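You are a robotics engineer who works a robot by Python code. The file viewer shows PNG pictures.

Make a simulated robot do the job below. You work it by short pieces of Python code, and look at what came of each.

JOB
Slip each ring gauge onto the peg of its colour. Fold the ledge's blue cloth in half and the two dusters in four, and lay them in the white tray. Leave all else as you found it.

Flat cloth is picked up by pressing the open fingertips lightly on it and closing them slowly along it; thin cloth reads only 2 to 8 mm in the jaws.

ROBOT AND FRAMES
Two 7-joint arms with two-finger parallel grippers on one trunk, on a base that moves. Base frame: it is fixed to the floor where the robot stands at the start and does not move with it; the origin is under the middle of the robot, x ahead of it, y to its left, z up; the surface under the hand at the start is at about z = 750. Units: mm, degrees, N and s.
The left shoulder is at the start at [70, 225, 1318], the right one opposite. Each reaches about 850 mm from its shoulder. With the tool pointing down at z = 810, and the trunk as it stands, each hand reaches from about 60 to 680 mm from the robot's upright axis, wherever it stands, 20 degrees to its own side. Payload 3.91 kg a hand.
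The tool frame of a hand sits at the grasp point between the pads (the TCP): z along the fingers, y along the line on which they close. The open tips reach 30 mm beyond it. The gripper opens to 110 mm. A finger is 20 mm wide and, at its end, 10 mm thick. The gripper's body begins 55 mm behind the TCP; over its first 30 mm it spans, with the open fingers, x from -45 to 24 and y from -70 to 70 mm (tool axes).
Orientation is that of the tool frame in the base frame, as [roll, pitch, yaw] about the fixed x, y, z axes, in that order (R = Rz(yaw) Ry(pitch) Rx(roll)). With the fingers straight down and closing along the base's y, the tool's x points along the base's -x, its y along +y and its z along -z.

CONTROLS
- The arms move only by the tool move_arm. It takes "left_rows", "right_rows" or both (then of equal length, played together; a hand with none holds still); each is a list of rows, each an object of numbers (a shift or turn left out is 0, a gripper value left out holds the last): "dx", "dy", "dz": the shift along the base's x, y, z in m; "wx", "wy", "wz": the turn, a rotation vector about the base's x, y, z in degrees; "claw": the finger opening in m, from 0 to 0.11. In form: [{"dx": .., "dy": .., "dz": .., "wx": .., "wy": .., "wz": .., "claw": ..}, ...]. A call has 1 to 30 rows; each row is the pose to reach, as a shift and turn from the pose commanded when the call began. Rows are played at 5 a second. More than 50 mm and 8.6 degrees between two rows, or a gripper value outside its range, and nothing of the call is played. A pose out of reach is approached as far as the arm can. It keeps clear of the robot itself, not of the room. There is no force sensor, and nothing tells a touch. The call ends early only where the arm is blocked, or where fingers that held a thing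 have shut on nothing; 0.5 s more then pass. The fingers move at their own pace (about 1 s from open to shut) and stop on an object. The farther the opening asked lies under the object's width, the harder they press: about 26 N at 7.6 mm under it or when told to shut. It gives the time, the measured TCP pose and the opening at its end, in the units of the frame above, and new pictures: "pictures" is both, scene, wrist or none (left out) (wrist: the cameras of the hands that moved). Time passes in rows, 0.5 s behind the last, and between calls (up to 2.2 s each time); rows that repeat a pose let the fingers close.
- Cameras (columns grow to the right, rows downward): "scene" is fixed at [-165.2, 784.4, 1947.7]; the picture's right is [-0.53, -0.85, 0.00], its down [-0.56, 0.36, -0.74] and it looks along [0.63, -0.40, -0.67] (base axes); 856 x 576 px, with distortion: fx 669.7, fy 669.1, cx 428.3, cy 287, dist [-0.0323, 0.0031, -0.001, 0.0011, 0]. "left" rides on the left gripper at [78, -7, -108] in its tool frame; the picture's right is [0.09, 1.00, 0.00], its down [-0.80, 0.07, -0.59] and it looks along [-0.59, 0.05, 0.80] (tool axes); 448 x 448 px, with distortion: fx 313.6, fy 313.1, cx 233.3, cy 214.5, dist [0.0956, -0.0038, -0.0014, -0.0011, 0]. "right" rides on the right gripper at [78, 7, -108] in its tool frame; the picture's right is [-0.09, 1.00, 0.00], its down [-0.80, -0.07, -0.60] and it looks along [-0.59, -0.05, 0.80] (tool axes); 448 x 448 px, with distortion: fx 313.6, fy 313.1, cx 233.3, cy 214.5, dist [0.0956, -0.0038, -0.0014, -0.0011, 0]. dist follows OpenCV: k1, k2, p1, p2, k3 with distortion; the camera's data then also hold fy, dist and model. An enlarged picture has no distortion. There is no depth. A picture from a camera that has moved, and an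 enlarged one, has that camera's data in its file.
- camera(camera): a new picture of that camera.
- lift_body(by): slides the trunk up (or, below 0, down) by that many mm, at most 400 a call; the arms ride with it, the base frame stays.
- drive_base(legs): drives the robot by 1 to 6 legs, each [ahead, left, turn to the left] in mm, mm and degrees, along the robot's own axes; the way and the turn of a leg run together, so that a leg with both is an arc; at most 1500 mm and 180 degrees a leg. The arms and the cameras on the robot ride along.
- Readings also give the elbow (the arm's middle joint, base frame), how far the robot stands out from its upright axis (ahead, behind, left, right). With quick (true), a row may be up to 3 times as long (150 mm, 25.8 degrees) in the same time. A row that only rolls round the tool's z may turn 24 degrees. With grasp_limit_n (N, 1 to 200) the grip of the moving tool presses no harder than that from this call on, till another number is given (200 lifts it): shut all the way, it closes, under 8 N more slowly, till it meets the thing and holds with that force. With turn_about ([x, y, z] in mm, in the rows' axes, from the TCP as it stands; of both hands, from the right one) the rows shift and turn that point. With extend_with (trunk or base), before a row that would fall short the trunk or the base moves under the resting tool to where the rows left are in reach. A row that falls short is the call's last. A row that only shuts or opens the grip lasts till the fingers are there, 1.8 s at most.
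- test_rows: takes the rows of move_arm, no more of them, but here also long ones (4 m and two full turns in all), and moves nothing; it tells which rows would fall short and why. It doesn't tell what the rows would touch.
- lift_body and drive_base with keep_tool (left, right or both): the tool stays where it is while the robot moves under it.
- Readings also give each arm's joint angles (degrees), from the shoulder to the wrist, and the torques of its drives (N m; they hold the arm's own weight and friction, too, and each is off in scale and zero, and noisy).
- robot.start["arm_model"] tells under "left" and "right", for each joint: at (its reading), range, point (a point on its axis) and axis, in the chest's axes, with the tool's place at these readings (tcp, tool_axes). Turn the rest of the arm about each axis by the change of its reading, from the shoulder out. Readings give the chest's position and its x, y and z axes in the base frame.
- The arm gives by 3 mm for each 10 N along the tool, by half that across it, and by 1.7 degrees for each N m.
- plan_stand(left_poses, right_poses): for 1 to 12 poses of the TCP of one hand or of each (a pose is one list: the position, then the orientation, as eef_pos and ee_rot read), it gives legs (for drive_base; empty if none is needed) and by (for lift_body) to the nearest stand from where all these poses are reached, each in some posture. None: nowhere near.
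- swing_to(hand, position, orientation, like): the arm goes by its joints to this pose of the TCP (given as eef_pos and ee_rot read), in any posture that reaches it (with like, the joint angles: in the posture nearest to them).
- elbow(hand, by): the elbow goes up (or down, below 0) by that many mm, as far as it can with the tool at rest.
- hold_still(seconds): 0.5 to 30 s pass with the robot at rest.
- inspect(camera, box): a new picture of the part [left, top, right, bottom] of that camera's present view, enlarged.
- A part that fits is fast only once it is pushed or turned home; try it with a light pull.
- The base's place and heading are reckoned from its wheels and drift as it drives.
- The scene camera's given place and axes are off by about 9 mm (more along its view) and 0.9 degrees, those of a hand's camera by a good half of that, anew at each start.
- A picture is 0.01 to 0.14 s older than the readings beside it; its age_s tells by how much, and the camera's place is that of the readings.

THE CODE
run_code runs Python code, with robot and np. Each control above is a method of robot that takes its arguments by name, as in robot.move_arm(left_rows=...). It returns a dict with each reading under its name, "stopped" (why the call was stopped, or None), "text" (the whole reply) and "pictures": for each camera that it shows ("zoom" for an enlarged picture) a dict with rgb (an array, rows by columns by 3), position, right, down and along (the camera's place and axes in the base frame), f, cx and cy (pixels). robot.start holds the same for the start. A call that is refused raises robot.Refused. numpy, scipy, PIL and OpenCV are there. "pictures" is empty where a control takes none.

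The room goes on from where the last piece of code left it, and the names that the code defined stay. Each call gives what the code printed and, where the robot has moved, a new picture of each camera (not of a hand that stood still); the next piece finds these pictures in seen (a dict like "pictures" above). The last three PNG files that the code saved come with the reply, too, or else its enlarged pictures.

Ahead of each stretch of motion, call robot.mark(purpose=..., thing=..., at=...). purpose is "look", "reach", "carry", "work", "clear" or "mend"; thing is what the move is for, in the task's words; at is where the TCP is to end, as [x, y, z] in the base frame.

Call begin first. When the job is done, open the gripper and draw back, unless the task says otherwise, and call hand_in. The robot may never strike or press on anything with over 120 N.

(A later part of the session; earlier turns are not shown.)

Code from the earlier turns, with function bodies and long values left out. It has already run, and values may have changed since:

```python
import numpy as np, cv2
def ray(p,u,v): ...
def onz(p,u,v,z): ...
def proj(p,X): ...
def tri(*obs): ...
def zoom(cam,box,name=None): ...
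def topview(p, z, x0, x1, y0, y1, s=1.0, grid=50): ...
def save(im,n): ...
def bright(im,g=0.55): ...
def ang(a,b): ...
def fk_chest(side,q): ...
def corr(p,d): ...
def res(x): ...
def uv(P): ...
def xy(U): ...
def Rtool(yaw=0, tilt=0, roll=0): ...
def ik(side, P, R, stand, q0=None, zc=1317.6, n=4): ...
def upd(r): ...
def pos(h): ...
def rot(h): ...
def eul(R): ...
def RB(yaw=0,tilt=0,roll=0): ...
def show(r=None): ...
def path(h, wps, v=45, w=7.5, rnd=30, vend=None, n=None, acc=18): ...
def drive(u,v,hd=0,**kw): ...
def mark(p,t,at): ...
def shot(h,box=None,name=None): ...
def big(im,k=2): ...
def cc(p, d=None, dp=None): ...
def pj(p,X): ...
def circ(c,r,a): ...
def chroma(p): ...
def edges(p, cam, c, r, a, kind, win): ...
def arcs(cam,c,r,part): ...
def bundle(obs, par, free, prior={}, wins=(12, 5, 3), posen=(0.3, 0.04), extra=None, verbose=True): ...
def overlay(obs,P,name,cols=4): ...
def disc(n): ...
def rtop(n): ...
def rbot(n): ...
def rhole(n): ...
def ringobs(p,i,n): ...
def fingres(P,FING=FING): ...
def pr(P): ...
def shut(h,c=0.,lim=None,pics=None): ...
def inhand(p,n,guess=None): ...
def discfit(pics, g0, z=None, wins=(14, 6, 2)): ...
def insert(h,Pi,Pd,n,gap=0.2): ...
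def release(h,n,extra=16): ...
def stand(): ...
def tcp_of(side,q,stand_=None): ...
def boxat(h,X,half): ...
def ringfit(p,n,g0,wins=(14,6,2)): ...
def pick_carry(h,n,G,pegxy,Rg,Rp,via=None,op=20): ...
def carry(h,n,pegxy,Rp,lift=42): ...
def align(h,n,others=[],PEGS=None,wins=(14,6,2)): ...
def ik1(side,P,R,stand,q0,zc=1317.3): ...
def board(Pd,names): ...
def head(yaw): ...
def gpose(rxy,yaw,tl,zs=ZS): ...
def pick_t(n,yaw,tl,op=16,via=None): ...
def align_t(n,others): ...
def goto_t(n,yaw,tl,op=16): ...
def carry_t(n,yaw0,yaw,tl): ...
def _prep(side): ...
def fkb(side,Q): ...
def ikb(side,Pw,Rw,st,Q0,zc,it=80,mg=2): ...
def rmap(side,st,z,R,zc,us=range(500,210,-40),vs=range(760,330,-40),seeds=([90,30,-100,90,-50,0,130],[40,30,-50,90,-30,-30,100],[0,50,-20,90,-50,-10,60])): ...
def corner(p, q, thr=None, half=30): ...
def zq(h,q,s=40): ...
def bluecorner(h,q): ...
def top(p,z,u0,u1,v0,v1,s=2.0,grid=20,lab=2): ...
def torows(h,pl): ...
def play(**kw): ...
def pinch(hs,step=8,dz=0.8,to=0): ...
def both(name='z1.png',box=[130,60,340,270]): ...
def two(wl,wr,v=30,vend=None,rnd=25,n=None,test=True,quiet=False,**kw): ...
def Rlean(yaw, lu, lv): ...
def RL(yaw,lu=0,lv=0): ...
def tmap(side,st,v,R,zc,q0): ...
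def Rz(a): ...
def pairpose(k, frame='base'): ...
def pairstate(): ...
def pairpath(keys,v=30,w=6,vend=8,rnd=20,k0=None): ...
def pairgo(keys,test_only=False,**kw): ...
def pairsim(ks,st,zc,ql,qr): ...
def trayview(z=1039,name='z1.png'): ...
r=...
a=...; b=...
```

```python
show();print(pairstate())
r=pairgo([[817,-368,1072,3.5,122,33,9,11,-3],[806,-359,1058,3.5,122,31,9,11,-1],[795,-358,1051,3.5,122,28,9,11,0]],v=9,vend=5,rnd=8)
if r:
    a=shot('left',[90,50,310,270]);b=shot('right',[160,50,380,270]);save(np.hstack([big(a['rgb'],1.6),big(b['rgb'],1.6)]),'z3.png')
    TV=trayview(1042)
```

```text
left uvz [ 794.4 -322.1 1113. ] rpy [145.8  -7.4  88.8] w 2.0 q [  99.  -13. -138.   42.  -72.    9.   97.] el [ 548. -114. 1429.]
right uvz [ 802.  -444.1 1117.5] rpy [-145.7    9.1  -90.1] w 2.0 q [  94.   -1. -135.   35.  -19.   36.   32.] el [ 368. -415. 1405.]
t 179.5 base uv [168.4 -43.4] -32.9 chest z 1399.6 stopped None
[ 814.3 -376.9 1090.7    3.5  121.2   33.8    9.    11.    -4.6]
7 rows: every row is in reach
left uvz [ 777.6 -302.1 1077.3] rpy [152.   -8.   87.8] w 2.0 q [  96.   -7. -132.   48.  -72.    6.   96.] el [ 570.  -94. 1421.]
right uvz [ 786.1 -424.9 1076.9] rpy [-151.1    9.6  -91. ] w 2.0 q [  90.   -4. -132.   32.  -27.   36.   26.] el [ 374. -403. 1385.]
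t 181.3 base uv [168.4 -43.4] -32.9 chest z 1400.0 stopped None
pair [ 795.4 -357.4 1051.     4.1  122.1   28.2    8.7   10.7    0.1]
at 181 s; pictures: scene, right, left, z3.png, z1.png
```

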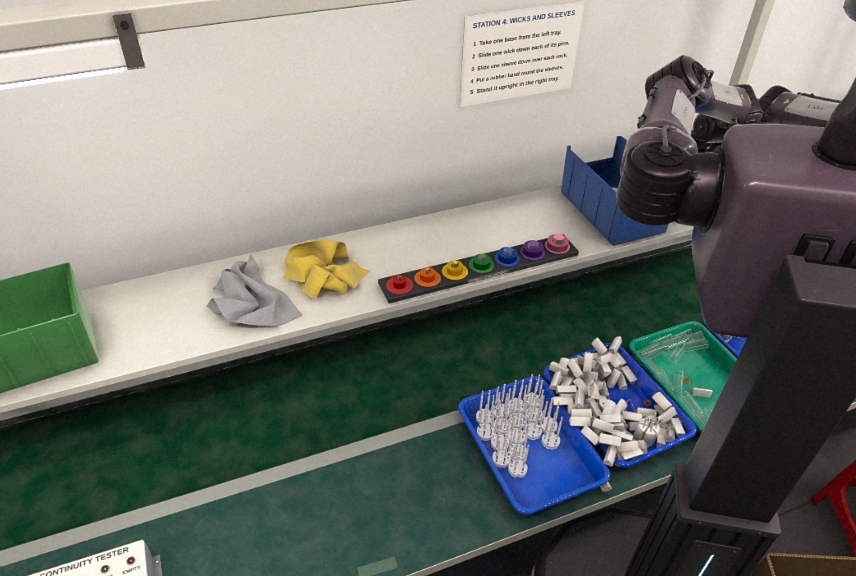

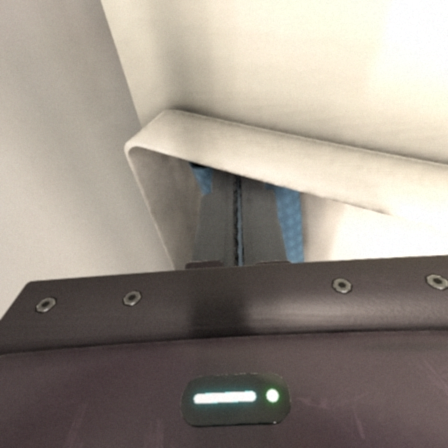

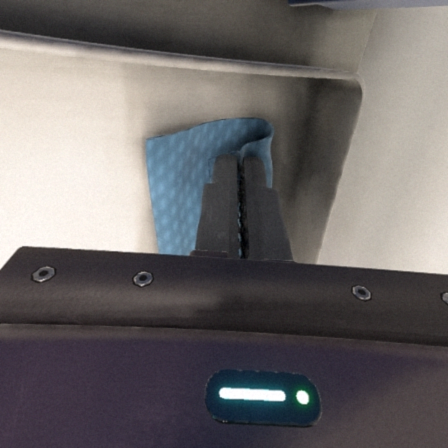

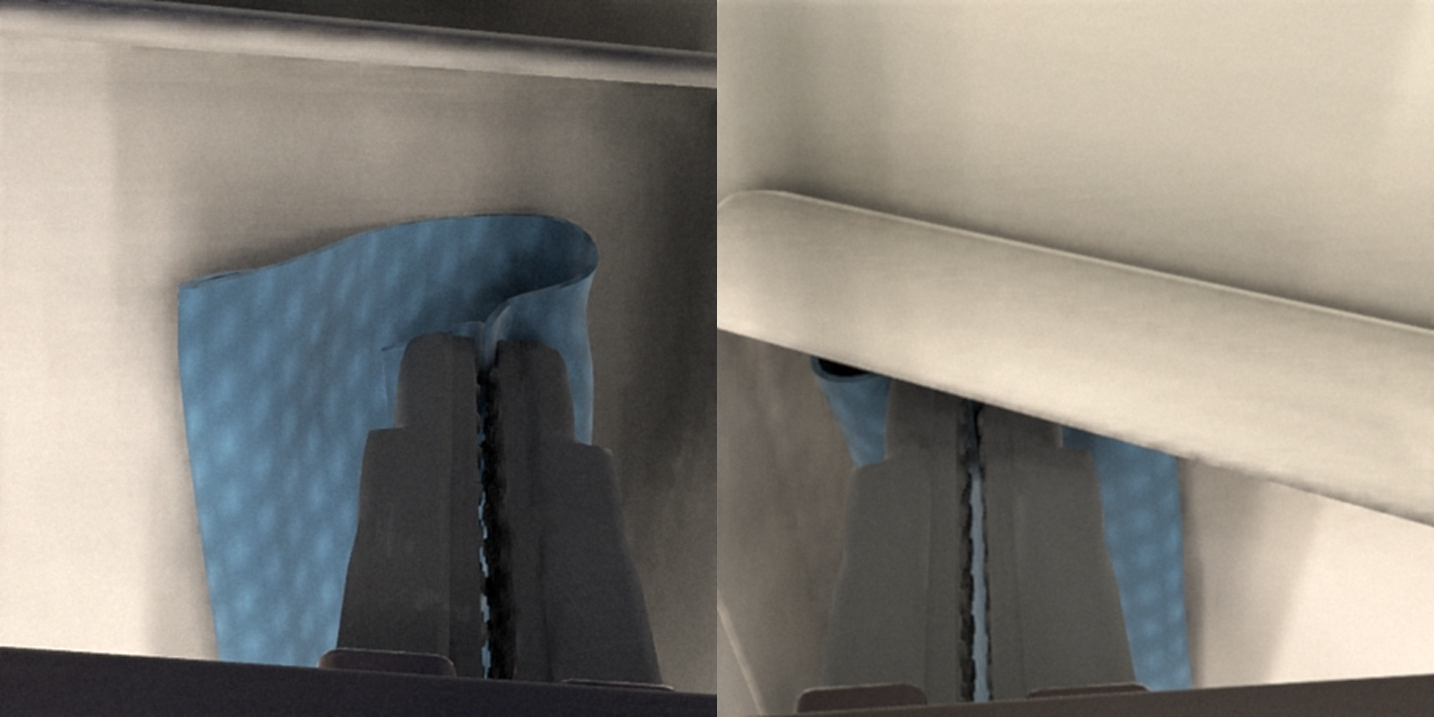

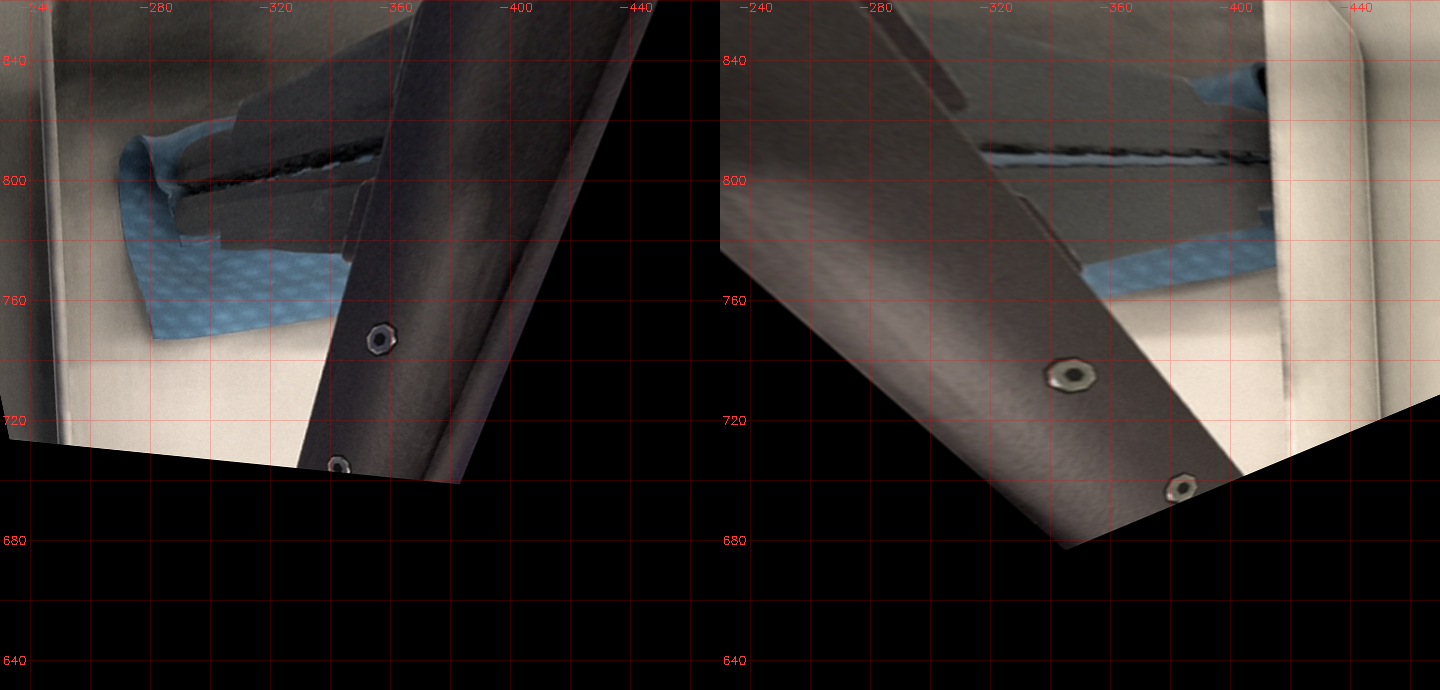

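```python
mark('mend','blue cloth',xy([770,-358,1077]))
r=pairgo([[800,-358,1072,7,122,29,9,11,2],[808,-358,1087,10,122,30,9,11,2]],v=10,vend=5,rnd=8)
if r:
    a=shot('left',[90,50,310,270]);b=shot('right',[160,50,380,270]);save(np.hstack([big(a['rgb'],1.6),big(b['rgb'],1.6)]),'z3.png')
    TV=trayview(1042)
```

```text
5 rows: every row is in reach
STOPPED t: 183.1
left_eef_pos: [716.4, -434.4, 1105.5]
left_ee_rot: [150.1, -7.6, 92.8]
left_gripper_width: 2.0
left_joint angles: [97.8, -9.3, -131.7, 43.9, -76.4, 7.1, 97.6]
left_joint torques: [17.23, 1.76, 2.29, -3.11, -0.7, -0.32, 0.06]
left_elbow: [535.0, -197.0, 1427.0]
right_eef_pos: [715.3, -556.1, 1102.7]
right_ee_rot: [-150.4, 9.8, -86.1]
right_gripper_width: 2.0
right_joint angles: [90.6, -7.1, -142.1, 25.7, -15.9, 46.3, 34.4]
right_joint torques: [22.62, -1.68, 2.16, -5.71, 0.67, -0.39, 0.27]
right_elbow: [309.0, -448.0, 1387.0]
left joints allow a turn about the tool's z of: [270.0, -20.0]
right joints allow a turn about the tool's z of: [0.0, -160.0]
trunk travel left (down, up): [-895.0, 45.0]
robot x, y, heading: [158.6, -71.4, -42.7]
stands out: [780.0, 260.0, 290.0, 290.0]
chest position: [164.3, -76.2, 1399.9]
chest axes: [[0.7355, -0.6775, -0.0058], [0.6775, 0.7355, 0.0002], [0.0041, -0.0041, 1.0]]
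stopped in row 5 (left hand): the arm was blocked (arm near the other arm); the commanded pose is now the measured one
left uvz [ 779.9 -306.1 1105.5] rpy [150.1  -7.6  92.8] w 2.0 q [  98.   -9. -132.   44.  -76.    7.   98.] el [ 561. -103. 1427.]
right uvz [ 799.5 -426.2 1102.7] rpy [-150.4    9.8  -86.1] w 2.0 q [  91.   -7. -142.   26.  -16.   46.   34.] el [ 381. -389. 1387.]
t 183.1 base uv [168.4 -43.4] -32.9 chest z 1399.9 stopped stopped in row 5 (left hand): the arm was blocked (arm near the other arm); the commanded pose is now the measured one
pair [ 803.3 -359.  1078.4    9.1  120.4   29.5    8.3   10.8    2.7]
at 183 s; pictures: scene, right, left, z3.png, z1.png
```

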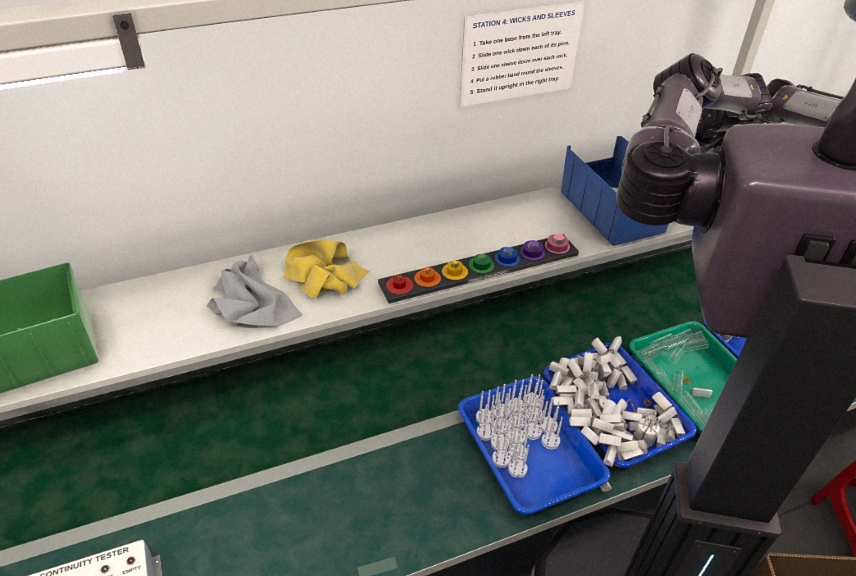

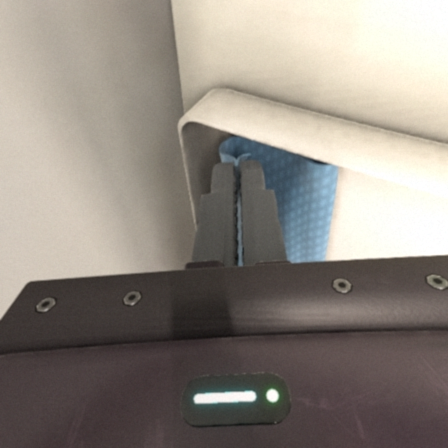

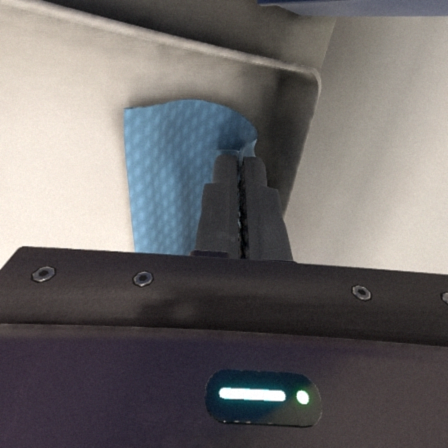

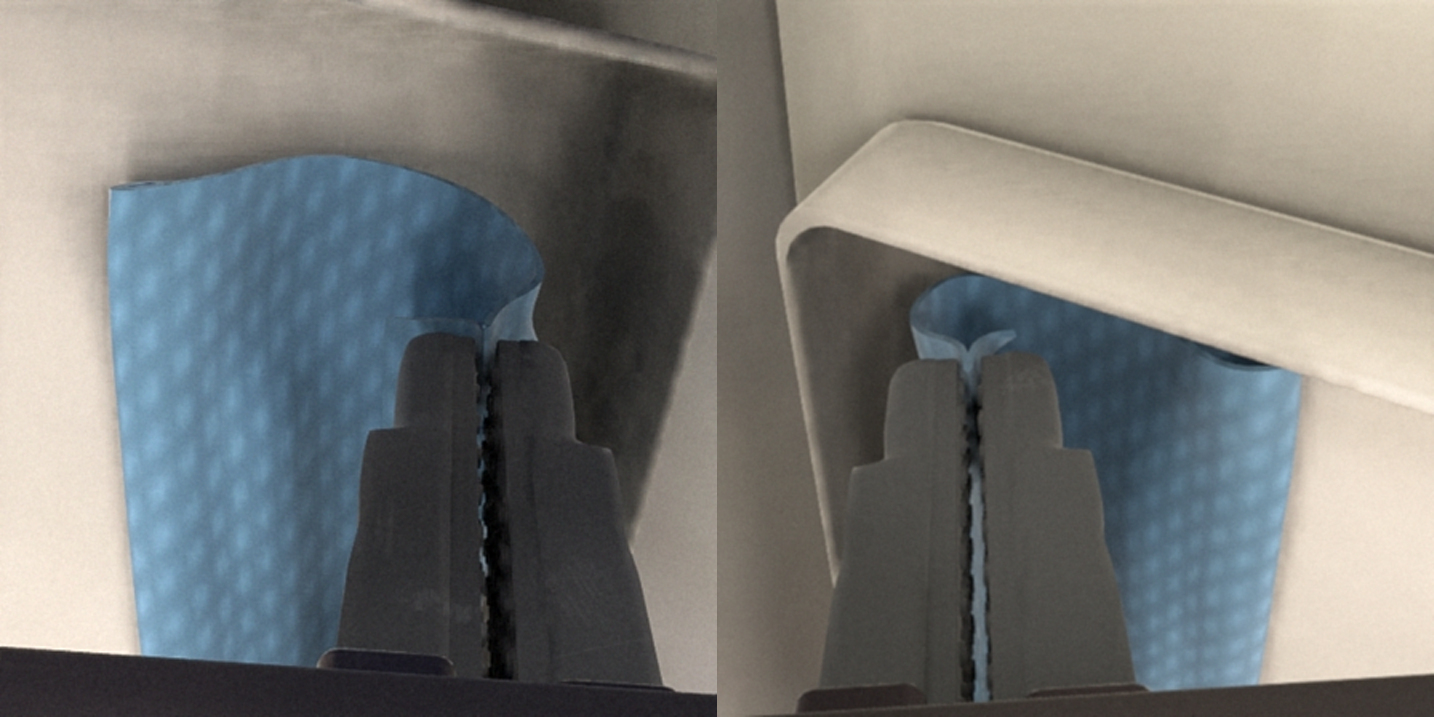

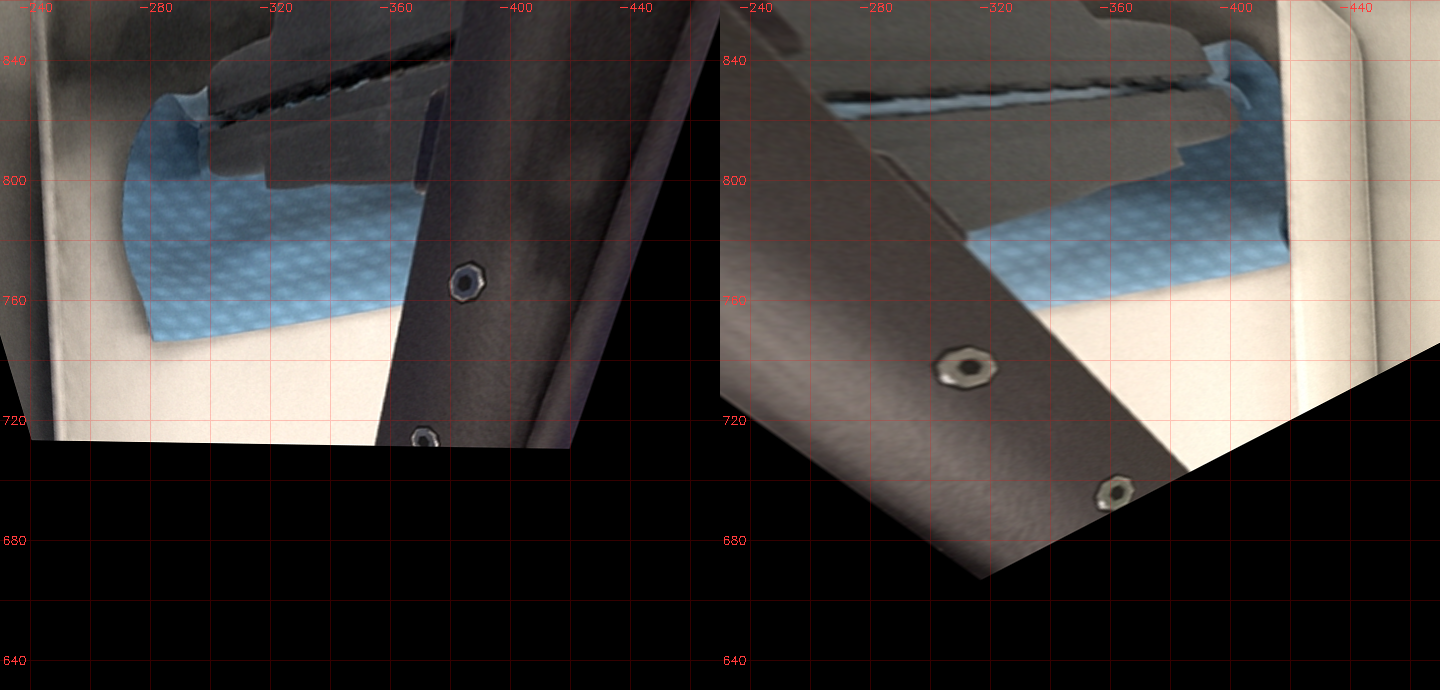

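```python
mark('mend','blue cloth',xy([610,-362,1170]))
r=pairgo([[790,-362,1140,4,121,29,9,15,-2],[750,-364,1190,3.5,121,27,9,15,-3],[625,-366,1190,3.5,121,22,9,15,-4],[613,-366,1146,3.5,121,20,9,15,-4]],v=30,vend=6,rnd=20)
if r:
    a=shot('left',[100,30,380,280]);b=shot('right',[100,30,380,280]);save(np.hstack([big(a['rgb'],1.6),big(b['rgb'],1.6)]),'z3.png')
```

```text
13 rows: every row is in reach
left uvz [ 597.2 -310.1 1172.4] rpy [159.4  -8.4  86.8] w 2.0 q [ 121.  -10. -126.   83.  -74.   23.  122.] el [ 529.  -87. 1541.]
right uvz [ 602.6 -434.7 1175.3] rpy [-159.    13.8  -90.9] w 2.0 q [ 115.   32. -125.   90.  -42.   26.   27.] el [ 230. -523. 1502.]
t 186.2 base uv [168.4 -43.4] -32.9 chest z 1400.0 stopped None
pair [ 609.7 -365.6 1146.4    2.3  121.7   20.1    9.4   15.2   -3.5]
at 186 s; pictures: scene, right, left, z3.png
```

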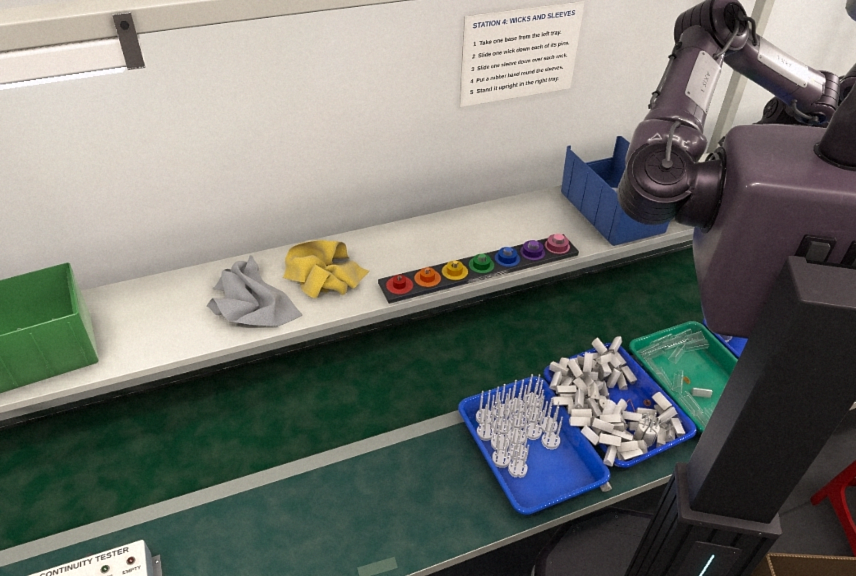

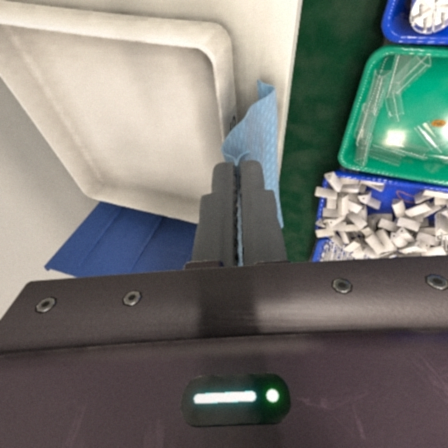

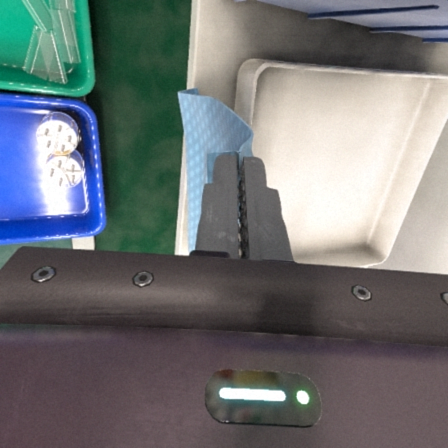

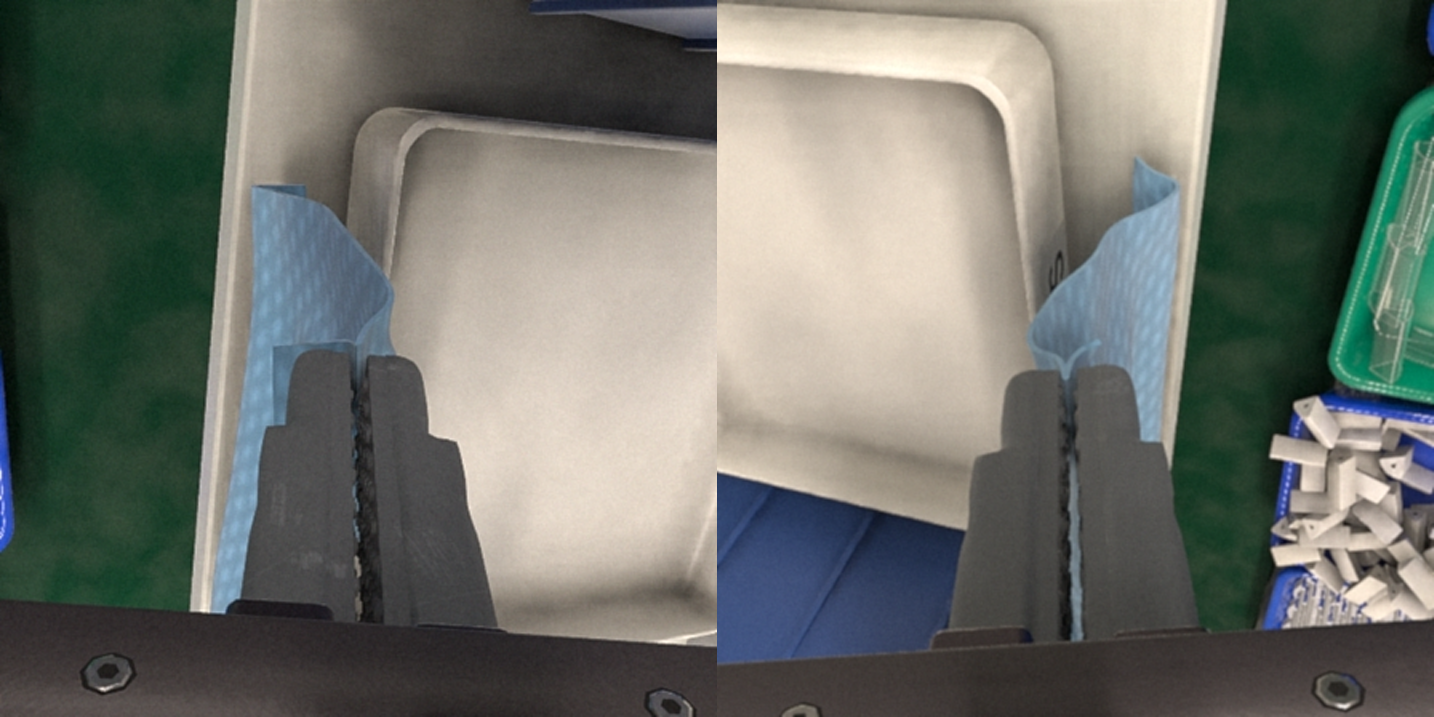

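```python
mark('work','blue cloth',xy([795,-368,1115]))
r=pairgo([[655,-368,1136,3.5,121,22,9,15,-4],[715,-370,1106,3.5,121,25,9,15,-4],[755,-372,1094,3.5,121,28,9,15,-4],[800,-372,1088,3.5,121,31,9,15,-3]],v=14,vend=6,rnd=15)
if r:
    a=shot('left',[60,30,290,260]);b=shot('right',[190,30,420,260]);save(np.hstack([big(a['rgb'],1.6),big(b['rgb'],1.6)]),'z3.png')
    TV=trayview(1042)
```

```text
15 rows: every row is in reach
left uvz [ 783.1 -317.4 1111.8] rpy [148.9  -7.7  88.3] w 2.0 q [ 100.  -11. -136.   46.  -72.   10.   97.] el [ 555. -107. 1437.]
right uvz [ 792.5 -440.9 1113.8] rpy [-148.5   12.8  -88.8] w 2.0 q [  91.   -3. -128.   27.  -28.   42.   22.] el [ 373. -407. 1390.]
t 190.8 base uv [168.4 -43.4] -32.9 chest z 1399.1 stopped None
pair [ 802.4 -372.1 1087.6    4.2  120.9   30.9    8.6   14.4   -2.5]
at 191 s; pictures: scene, right, left, z3.png, z1.png
```

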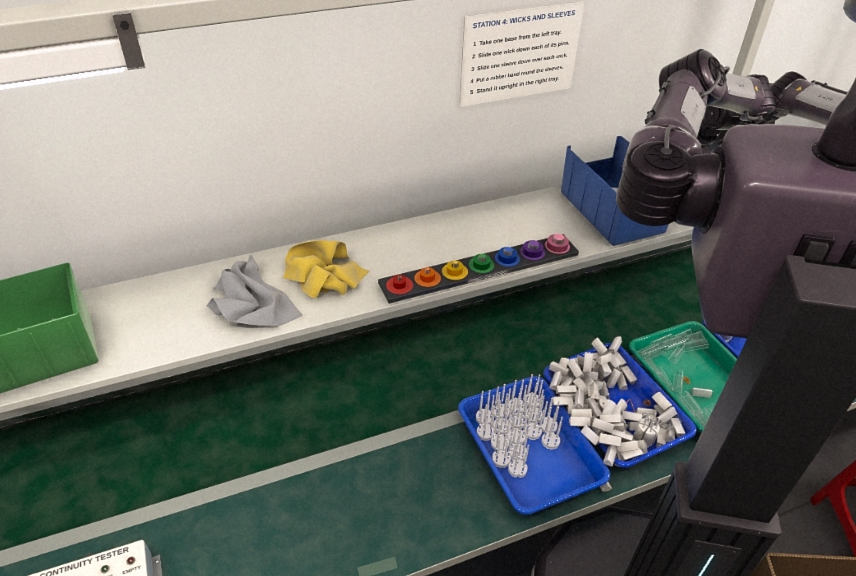

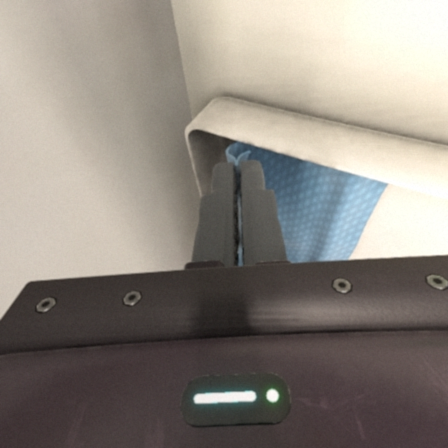

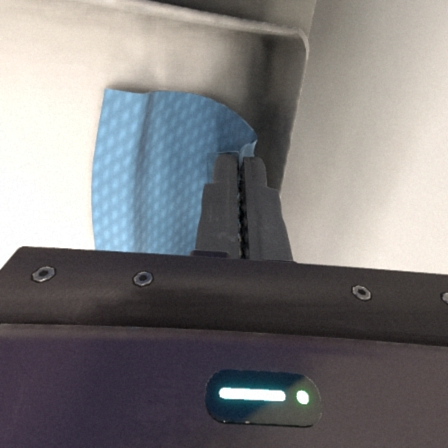

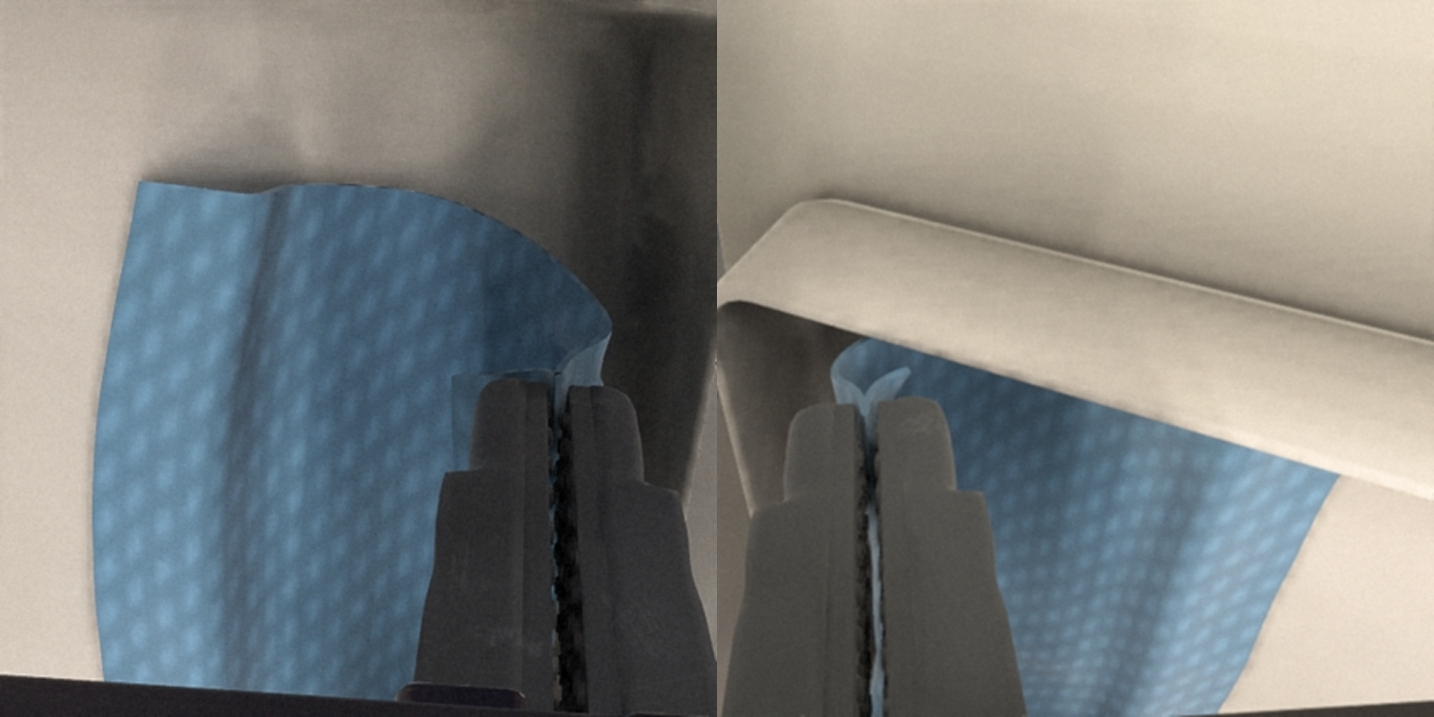

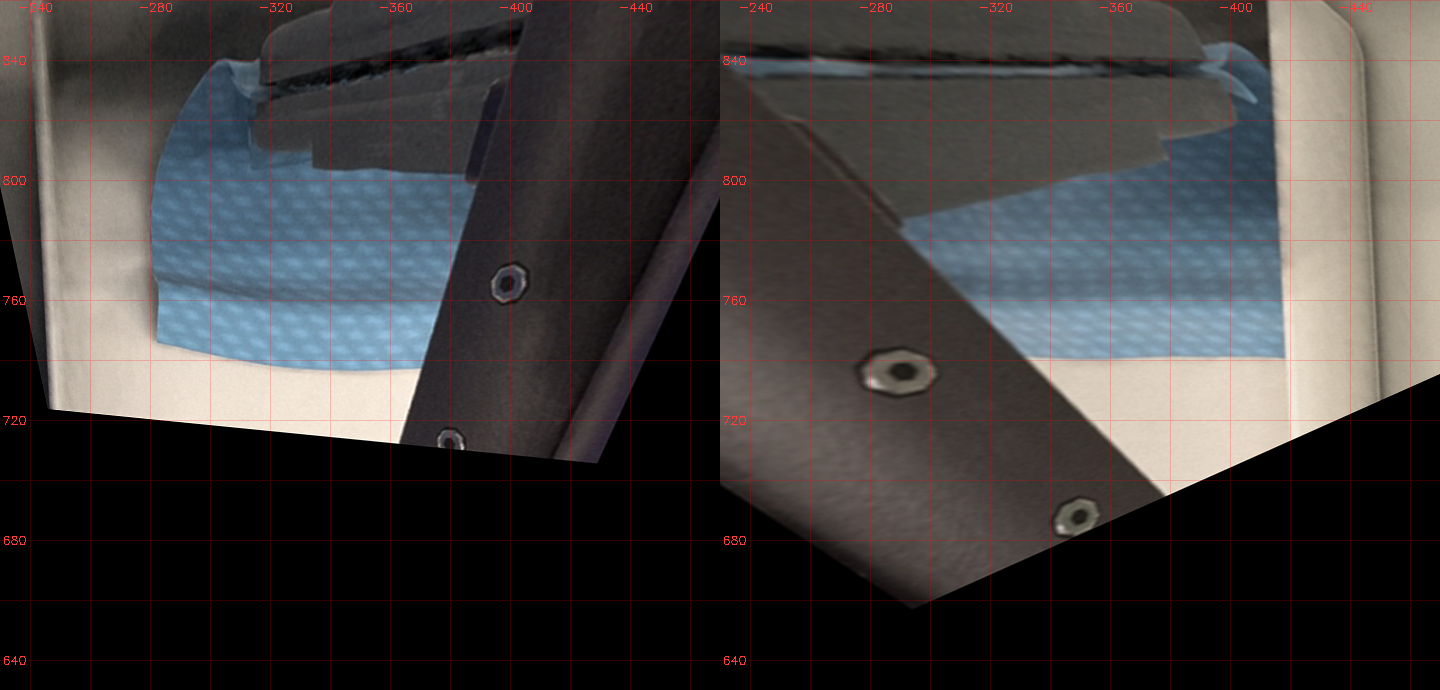

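```python
r=pairgo([[815,-372,1088,3.5,121,33,9,15,-3]],v=9,vend=5)
if r:
    r=pairgo([[795,-365,1082,3,121,31,9,14,-2],[780,-358,1066,2.5,121,28,9,12,-1]],v=9,vend=5,rnd=8)
    a=shot('left',[90,50,310,270]);b=shot('right',[160,50,380,270]);save(np.hstack([big(a['rgb'],1.6),big(b['rgb'],1.6)]),'z3.png')
    TV=trayview(1042)
```

```text
2 rows: every row is in reach
left uvz [ 796.6 -317.2 1110.7] rpy [147.1  -7.4  88.9] w 2.0 q [  98.  -11. -134.   42.  -74.    6.   94.] el [ 555. -108. 1425.]
right uvz [ 805.  -441.1 1113. ] rpy [-146.2   12.6  -87.5] w 2.0 q [  88.   -6. -130.   20.  -25.   45.   23.] el [ 378. -392. 1375.]
t 191.7 base uv [168.4 -43.4] -32.9 chest z 1400.1 stopped None
pair [ 816.2 -371.9 1087.2    3.8  120.9   32.7    8.9   15.2   -2.9]
6 rows: every row is in reach
left uvz [ 761.9 -303.6 1091.5] rpy [151.4  -8.   87. ] w 2.0 q [  99.   -6. -130.   54.  -74.    4.   98.] el [ 572.  -89. 1435.]
right uvz [ 767.1 -425.9 1094.1] rpy [-151.2   10.7  -91.6] w 2.0 q [  93.    4. -124.   43.  -33.   30.   22.] el [ 356. -434. 1405.]
t 193.8 base uv [168.4 -43.4] -32.9 chest z 1400.1 stopped None
pair [ 778.2 -358.6 1066.8    2.4  120.8   28.3    9.1   12.2   -2.9]
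at 194 s; pictures: scene, right, left, z3.png, z1.png
```

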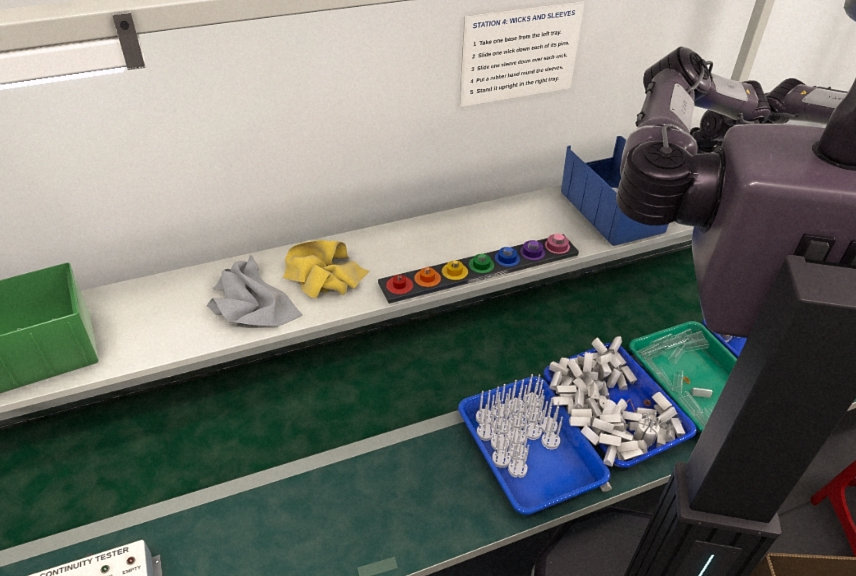

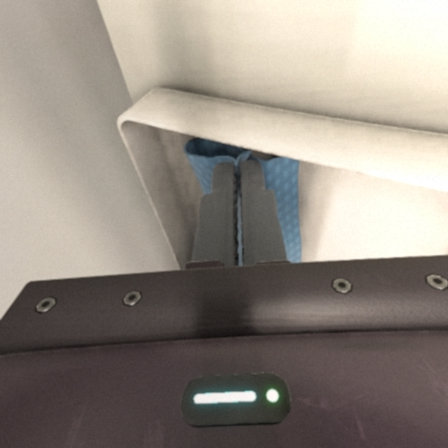

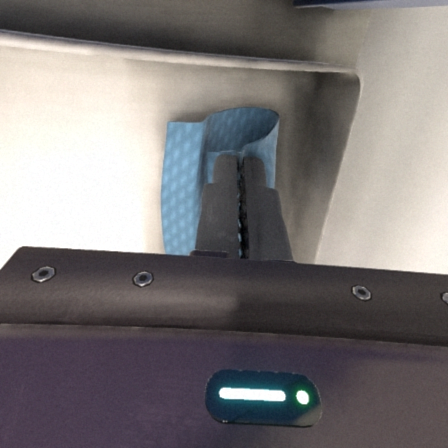

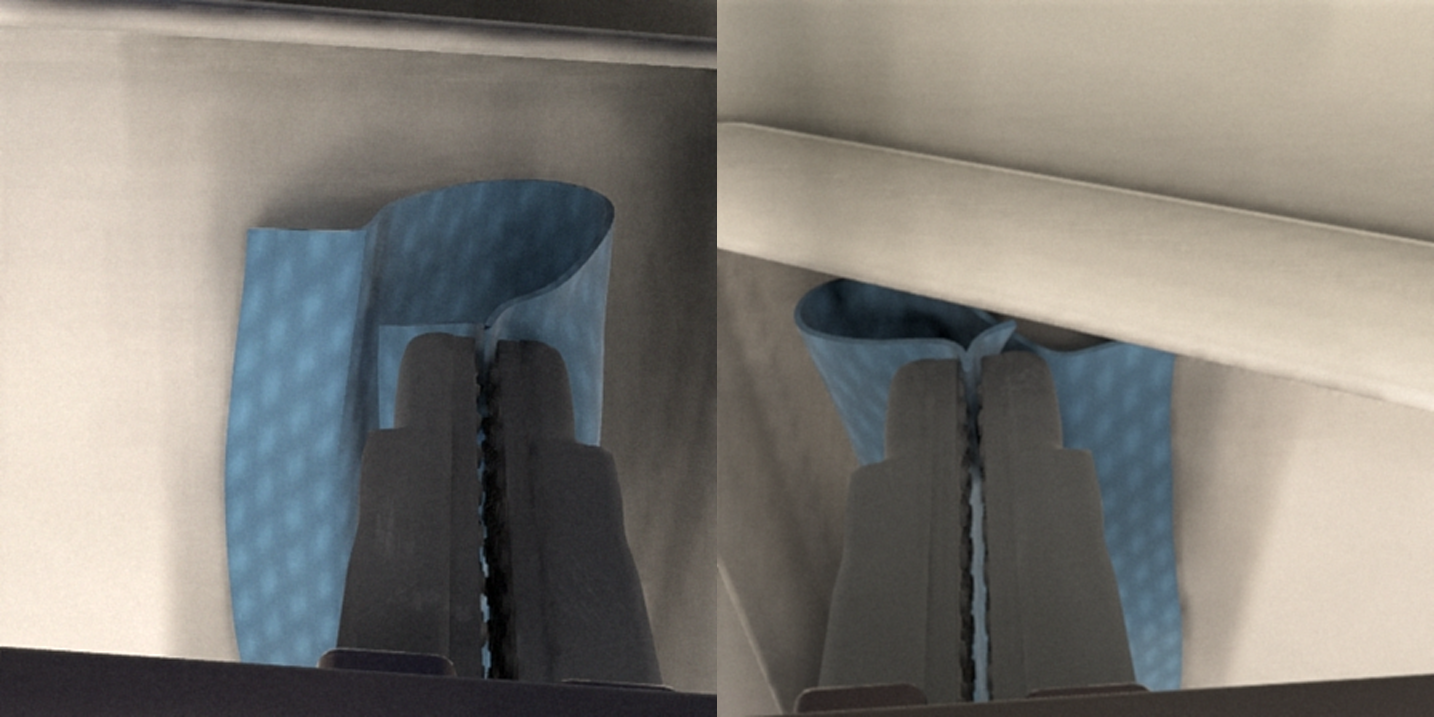

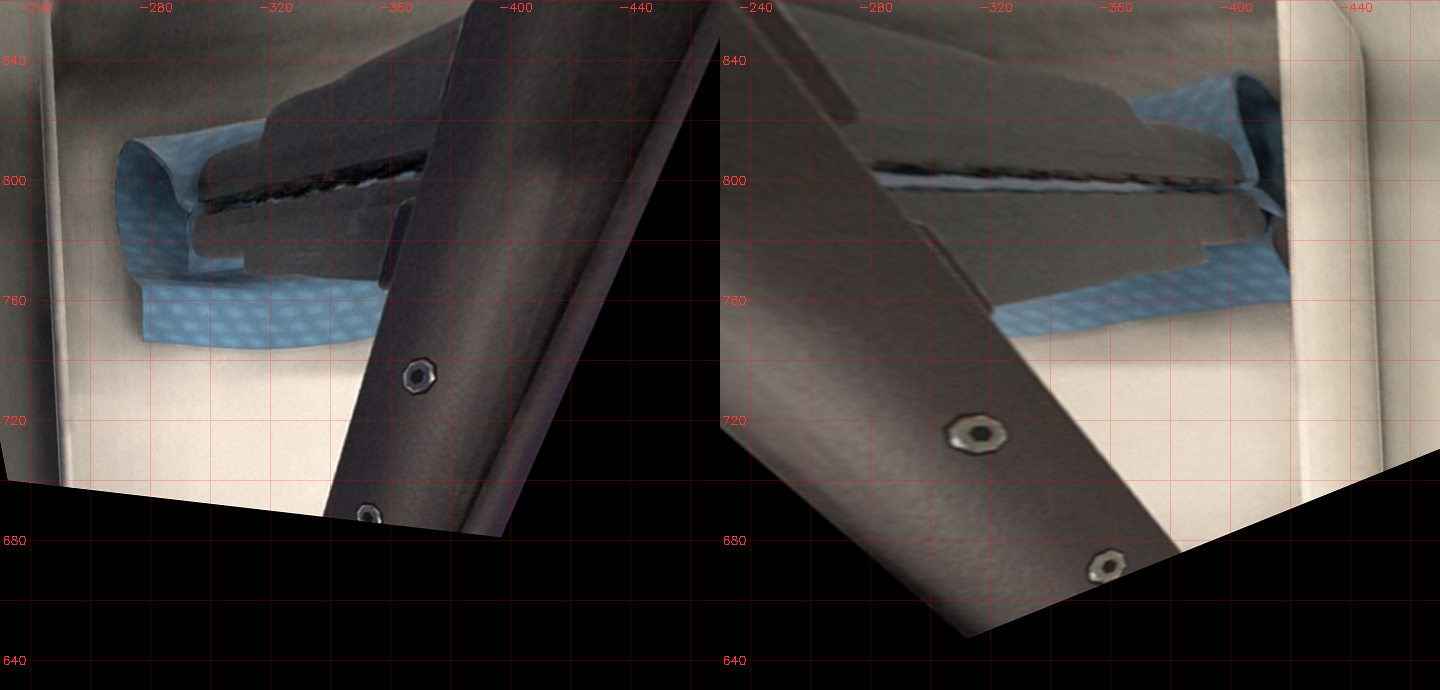

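```python
r=pairgo([[770,-355,1051,5.5,121.5,25,9,12,0]],v=7,vend=4)
if r:
    a=shot('left',[90,50,310,270]);b=shot('right',[160,50,380,270]);save(np.hstack([big(a['rgb'],1.6),big(b['rgb'],1.6)]),'z3.png')
    TV=trayview(1042)
```

```text
3 rows: every row is in reach
left uvz [ 752.9 -300.2 1078.7] rpy [154.5  -8.3  89.5] w 2.0 q [  97.   -6. -129.   52.  -75.    6.   99.] el [ 573.  -91. 1425.]
right uvz [ 765.4 -421.8 1077.3] rpy [-154.6   10.6  -89.4] w 2.0 q [  91.   -1. -128.   36.  -34.   36.   20.] el [ 370. -412. 1392.]
t 194.9 base uv [168.4 -43.4] -32.9 chest z 1400.1 stopped None
pair [ 771.1 -354.4 1051.3    5.8  120.9   25.1    9.    11.6    1.2]
at 195 s; pictures: scene, right, left, z3.png, z1.png
```

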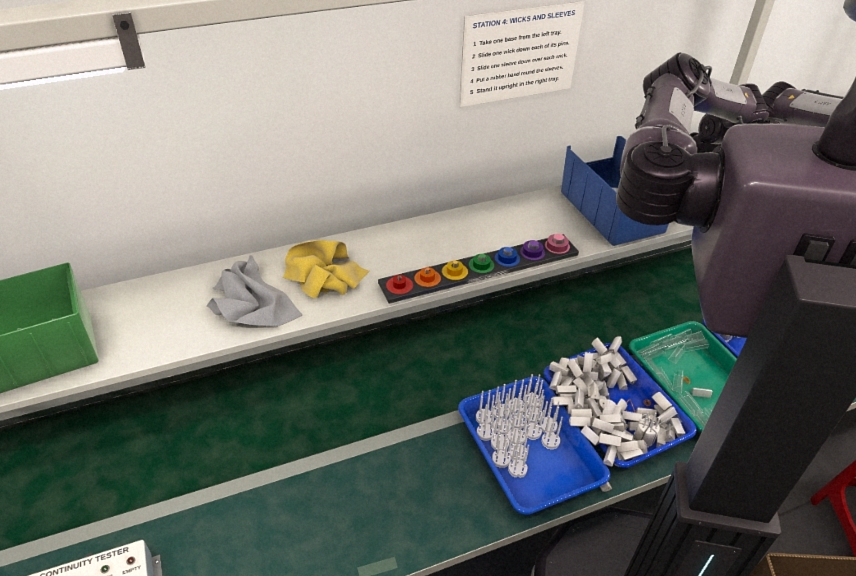

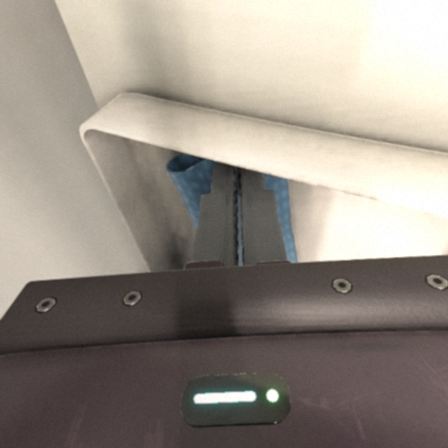

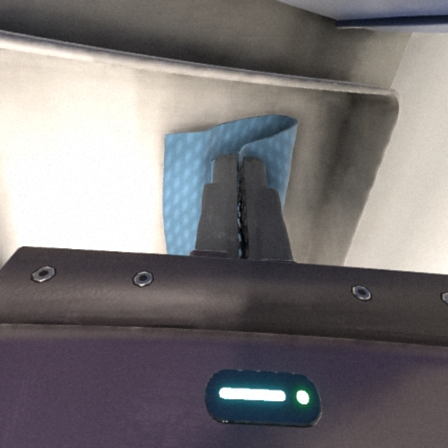

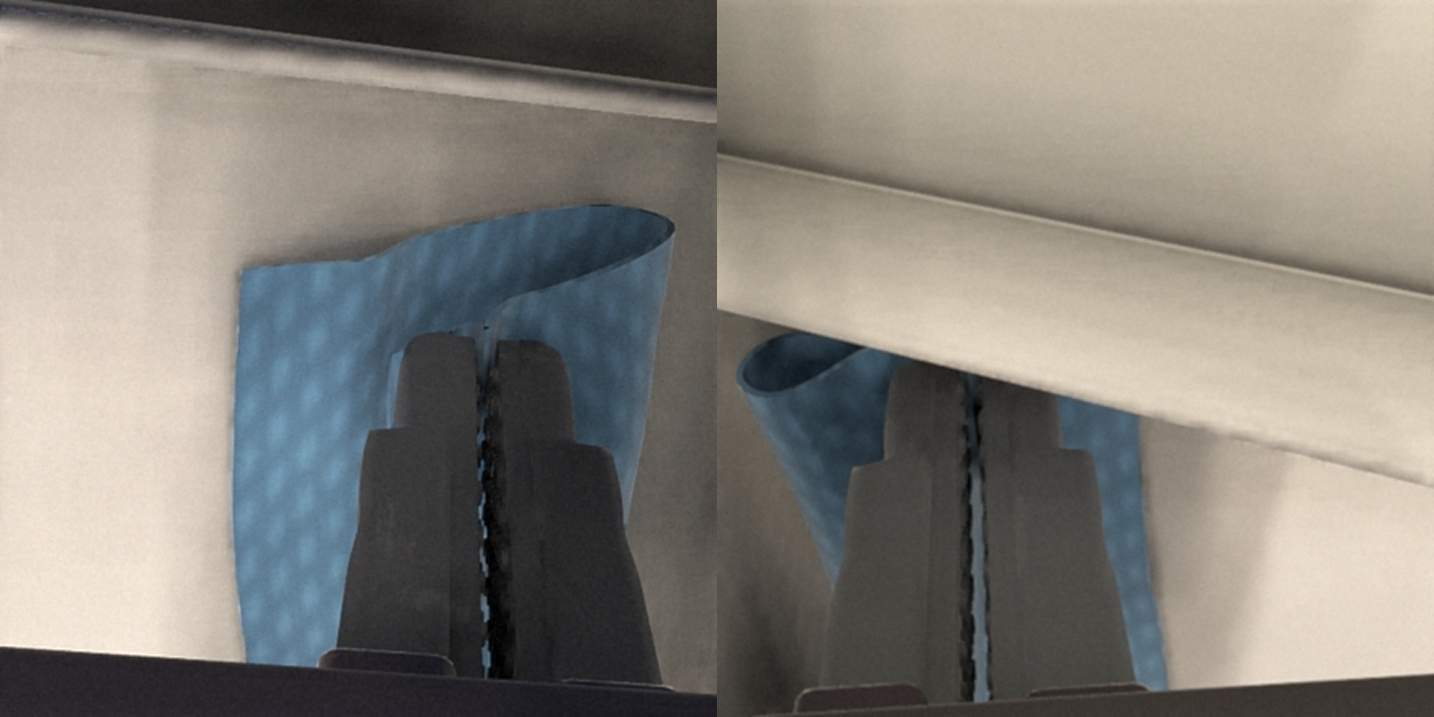

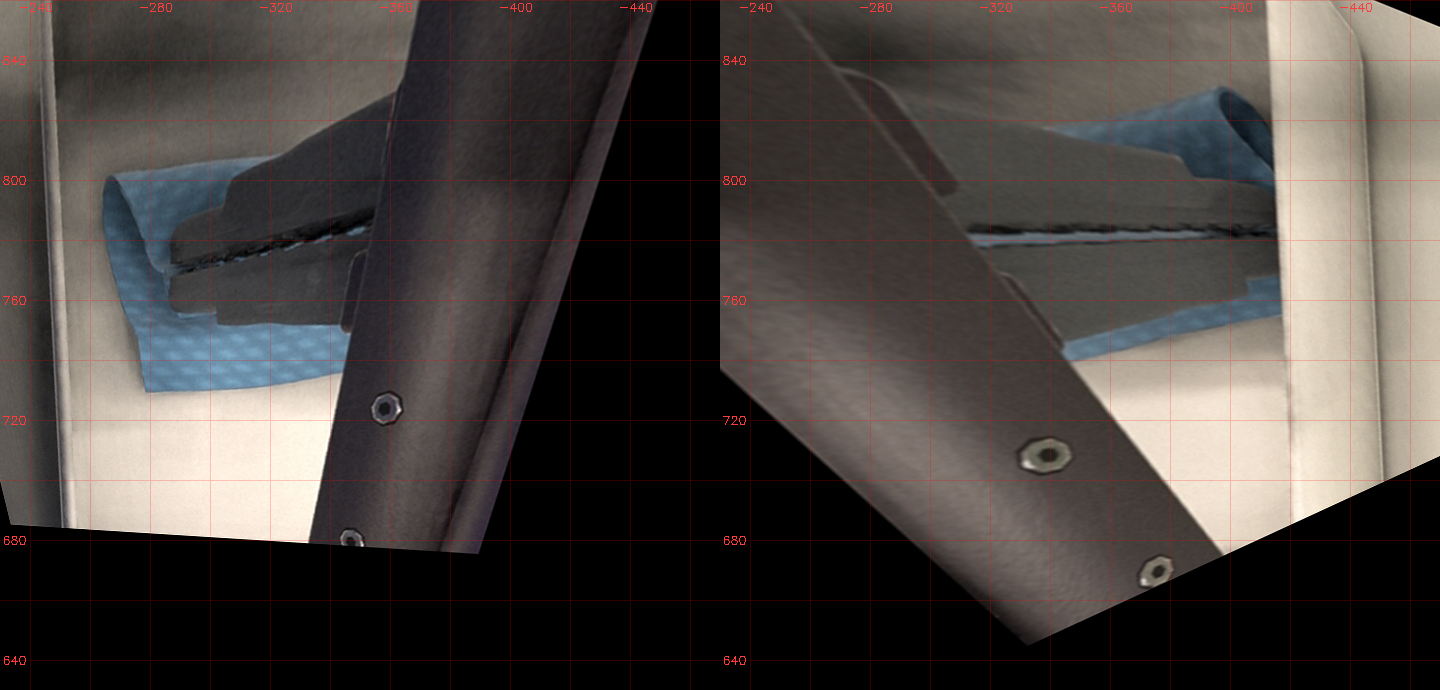

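```python
def tip(h): return uv(pos(h)+30*rot(h)[:,2])
def tcp_for(t,R): return xy(t)-30*R[:,2]
mark('clear','blue cloth',pos('right')+[0,0,40])
p0=pos('right');R_=rot('right');t0=tip('right');print(t0,tip('left'))
pl=[(p0+[0,0,1],R_,8),(p0+[0,0,3],R_,18),(p0+[0,0,4],R_,18),(p0+[0,0,5],R_,18)]+[(p0+xy([-3,0,12]),R_,18),(p0+xy([-4,2,25]),R_,18),(p0+xy([-4,4,40]),R_,18)]
t=play(right=pl,test=True)
if 'every row' in t['text']:
    play(right=pl)
    a=shot('left',[90,50,310,270]);b=shot('right',[140,70,360,270]);save(np.hstack([big(a['rgb'],1.6),big(b['rgb'],1.6)]),'z3.png')
    TV=trayview(1042)
```

```text
[ 777.1 -414.6 1050.7] [ 765.  -294.3 1051.9]
7 rows: every row is in reach
left uvz [ 753.2 -300.1 1079. ] rpy [154.5  -8.3  89.6] w 2.0 q [  97.   -6. -129.   51.  -75.    6.   99.] el [ 572.  -91. 1425.]
right uvz [ 760.7 -418.6 1117.6] rpy [-154.6   10.8  -89.4] w 17.8 q [  96.    2. -125.   43.  -38.   35.   21.] el [ 360. -427. 1422.]
t 196.9 base uv [168.4 -43.4] -32.9 chest z 1400.1 stopped None
at 197 s; pictures: scene, right, z3.png, z1.png
```

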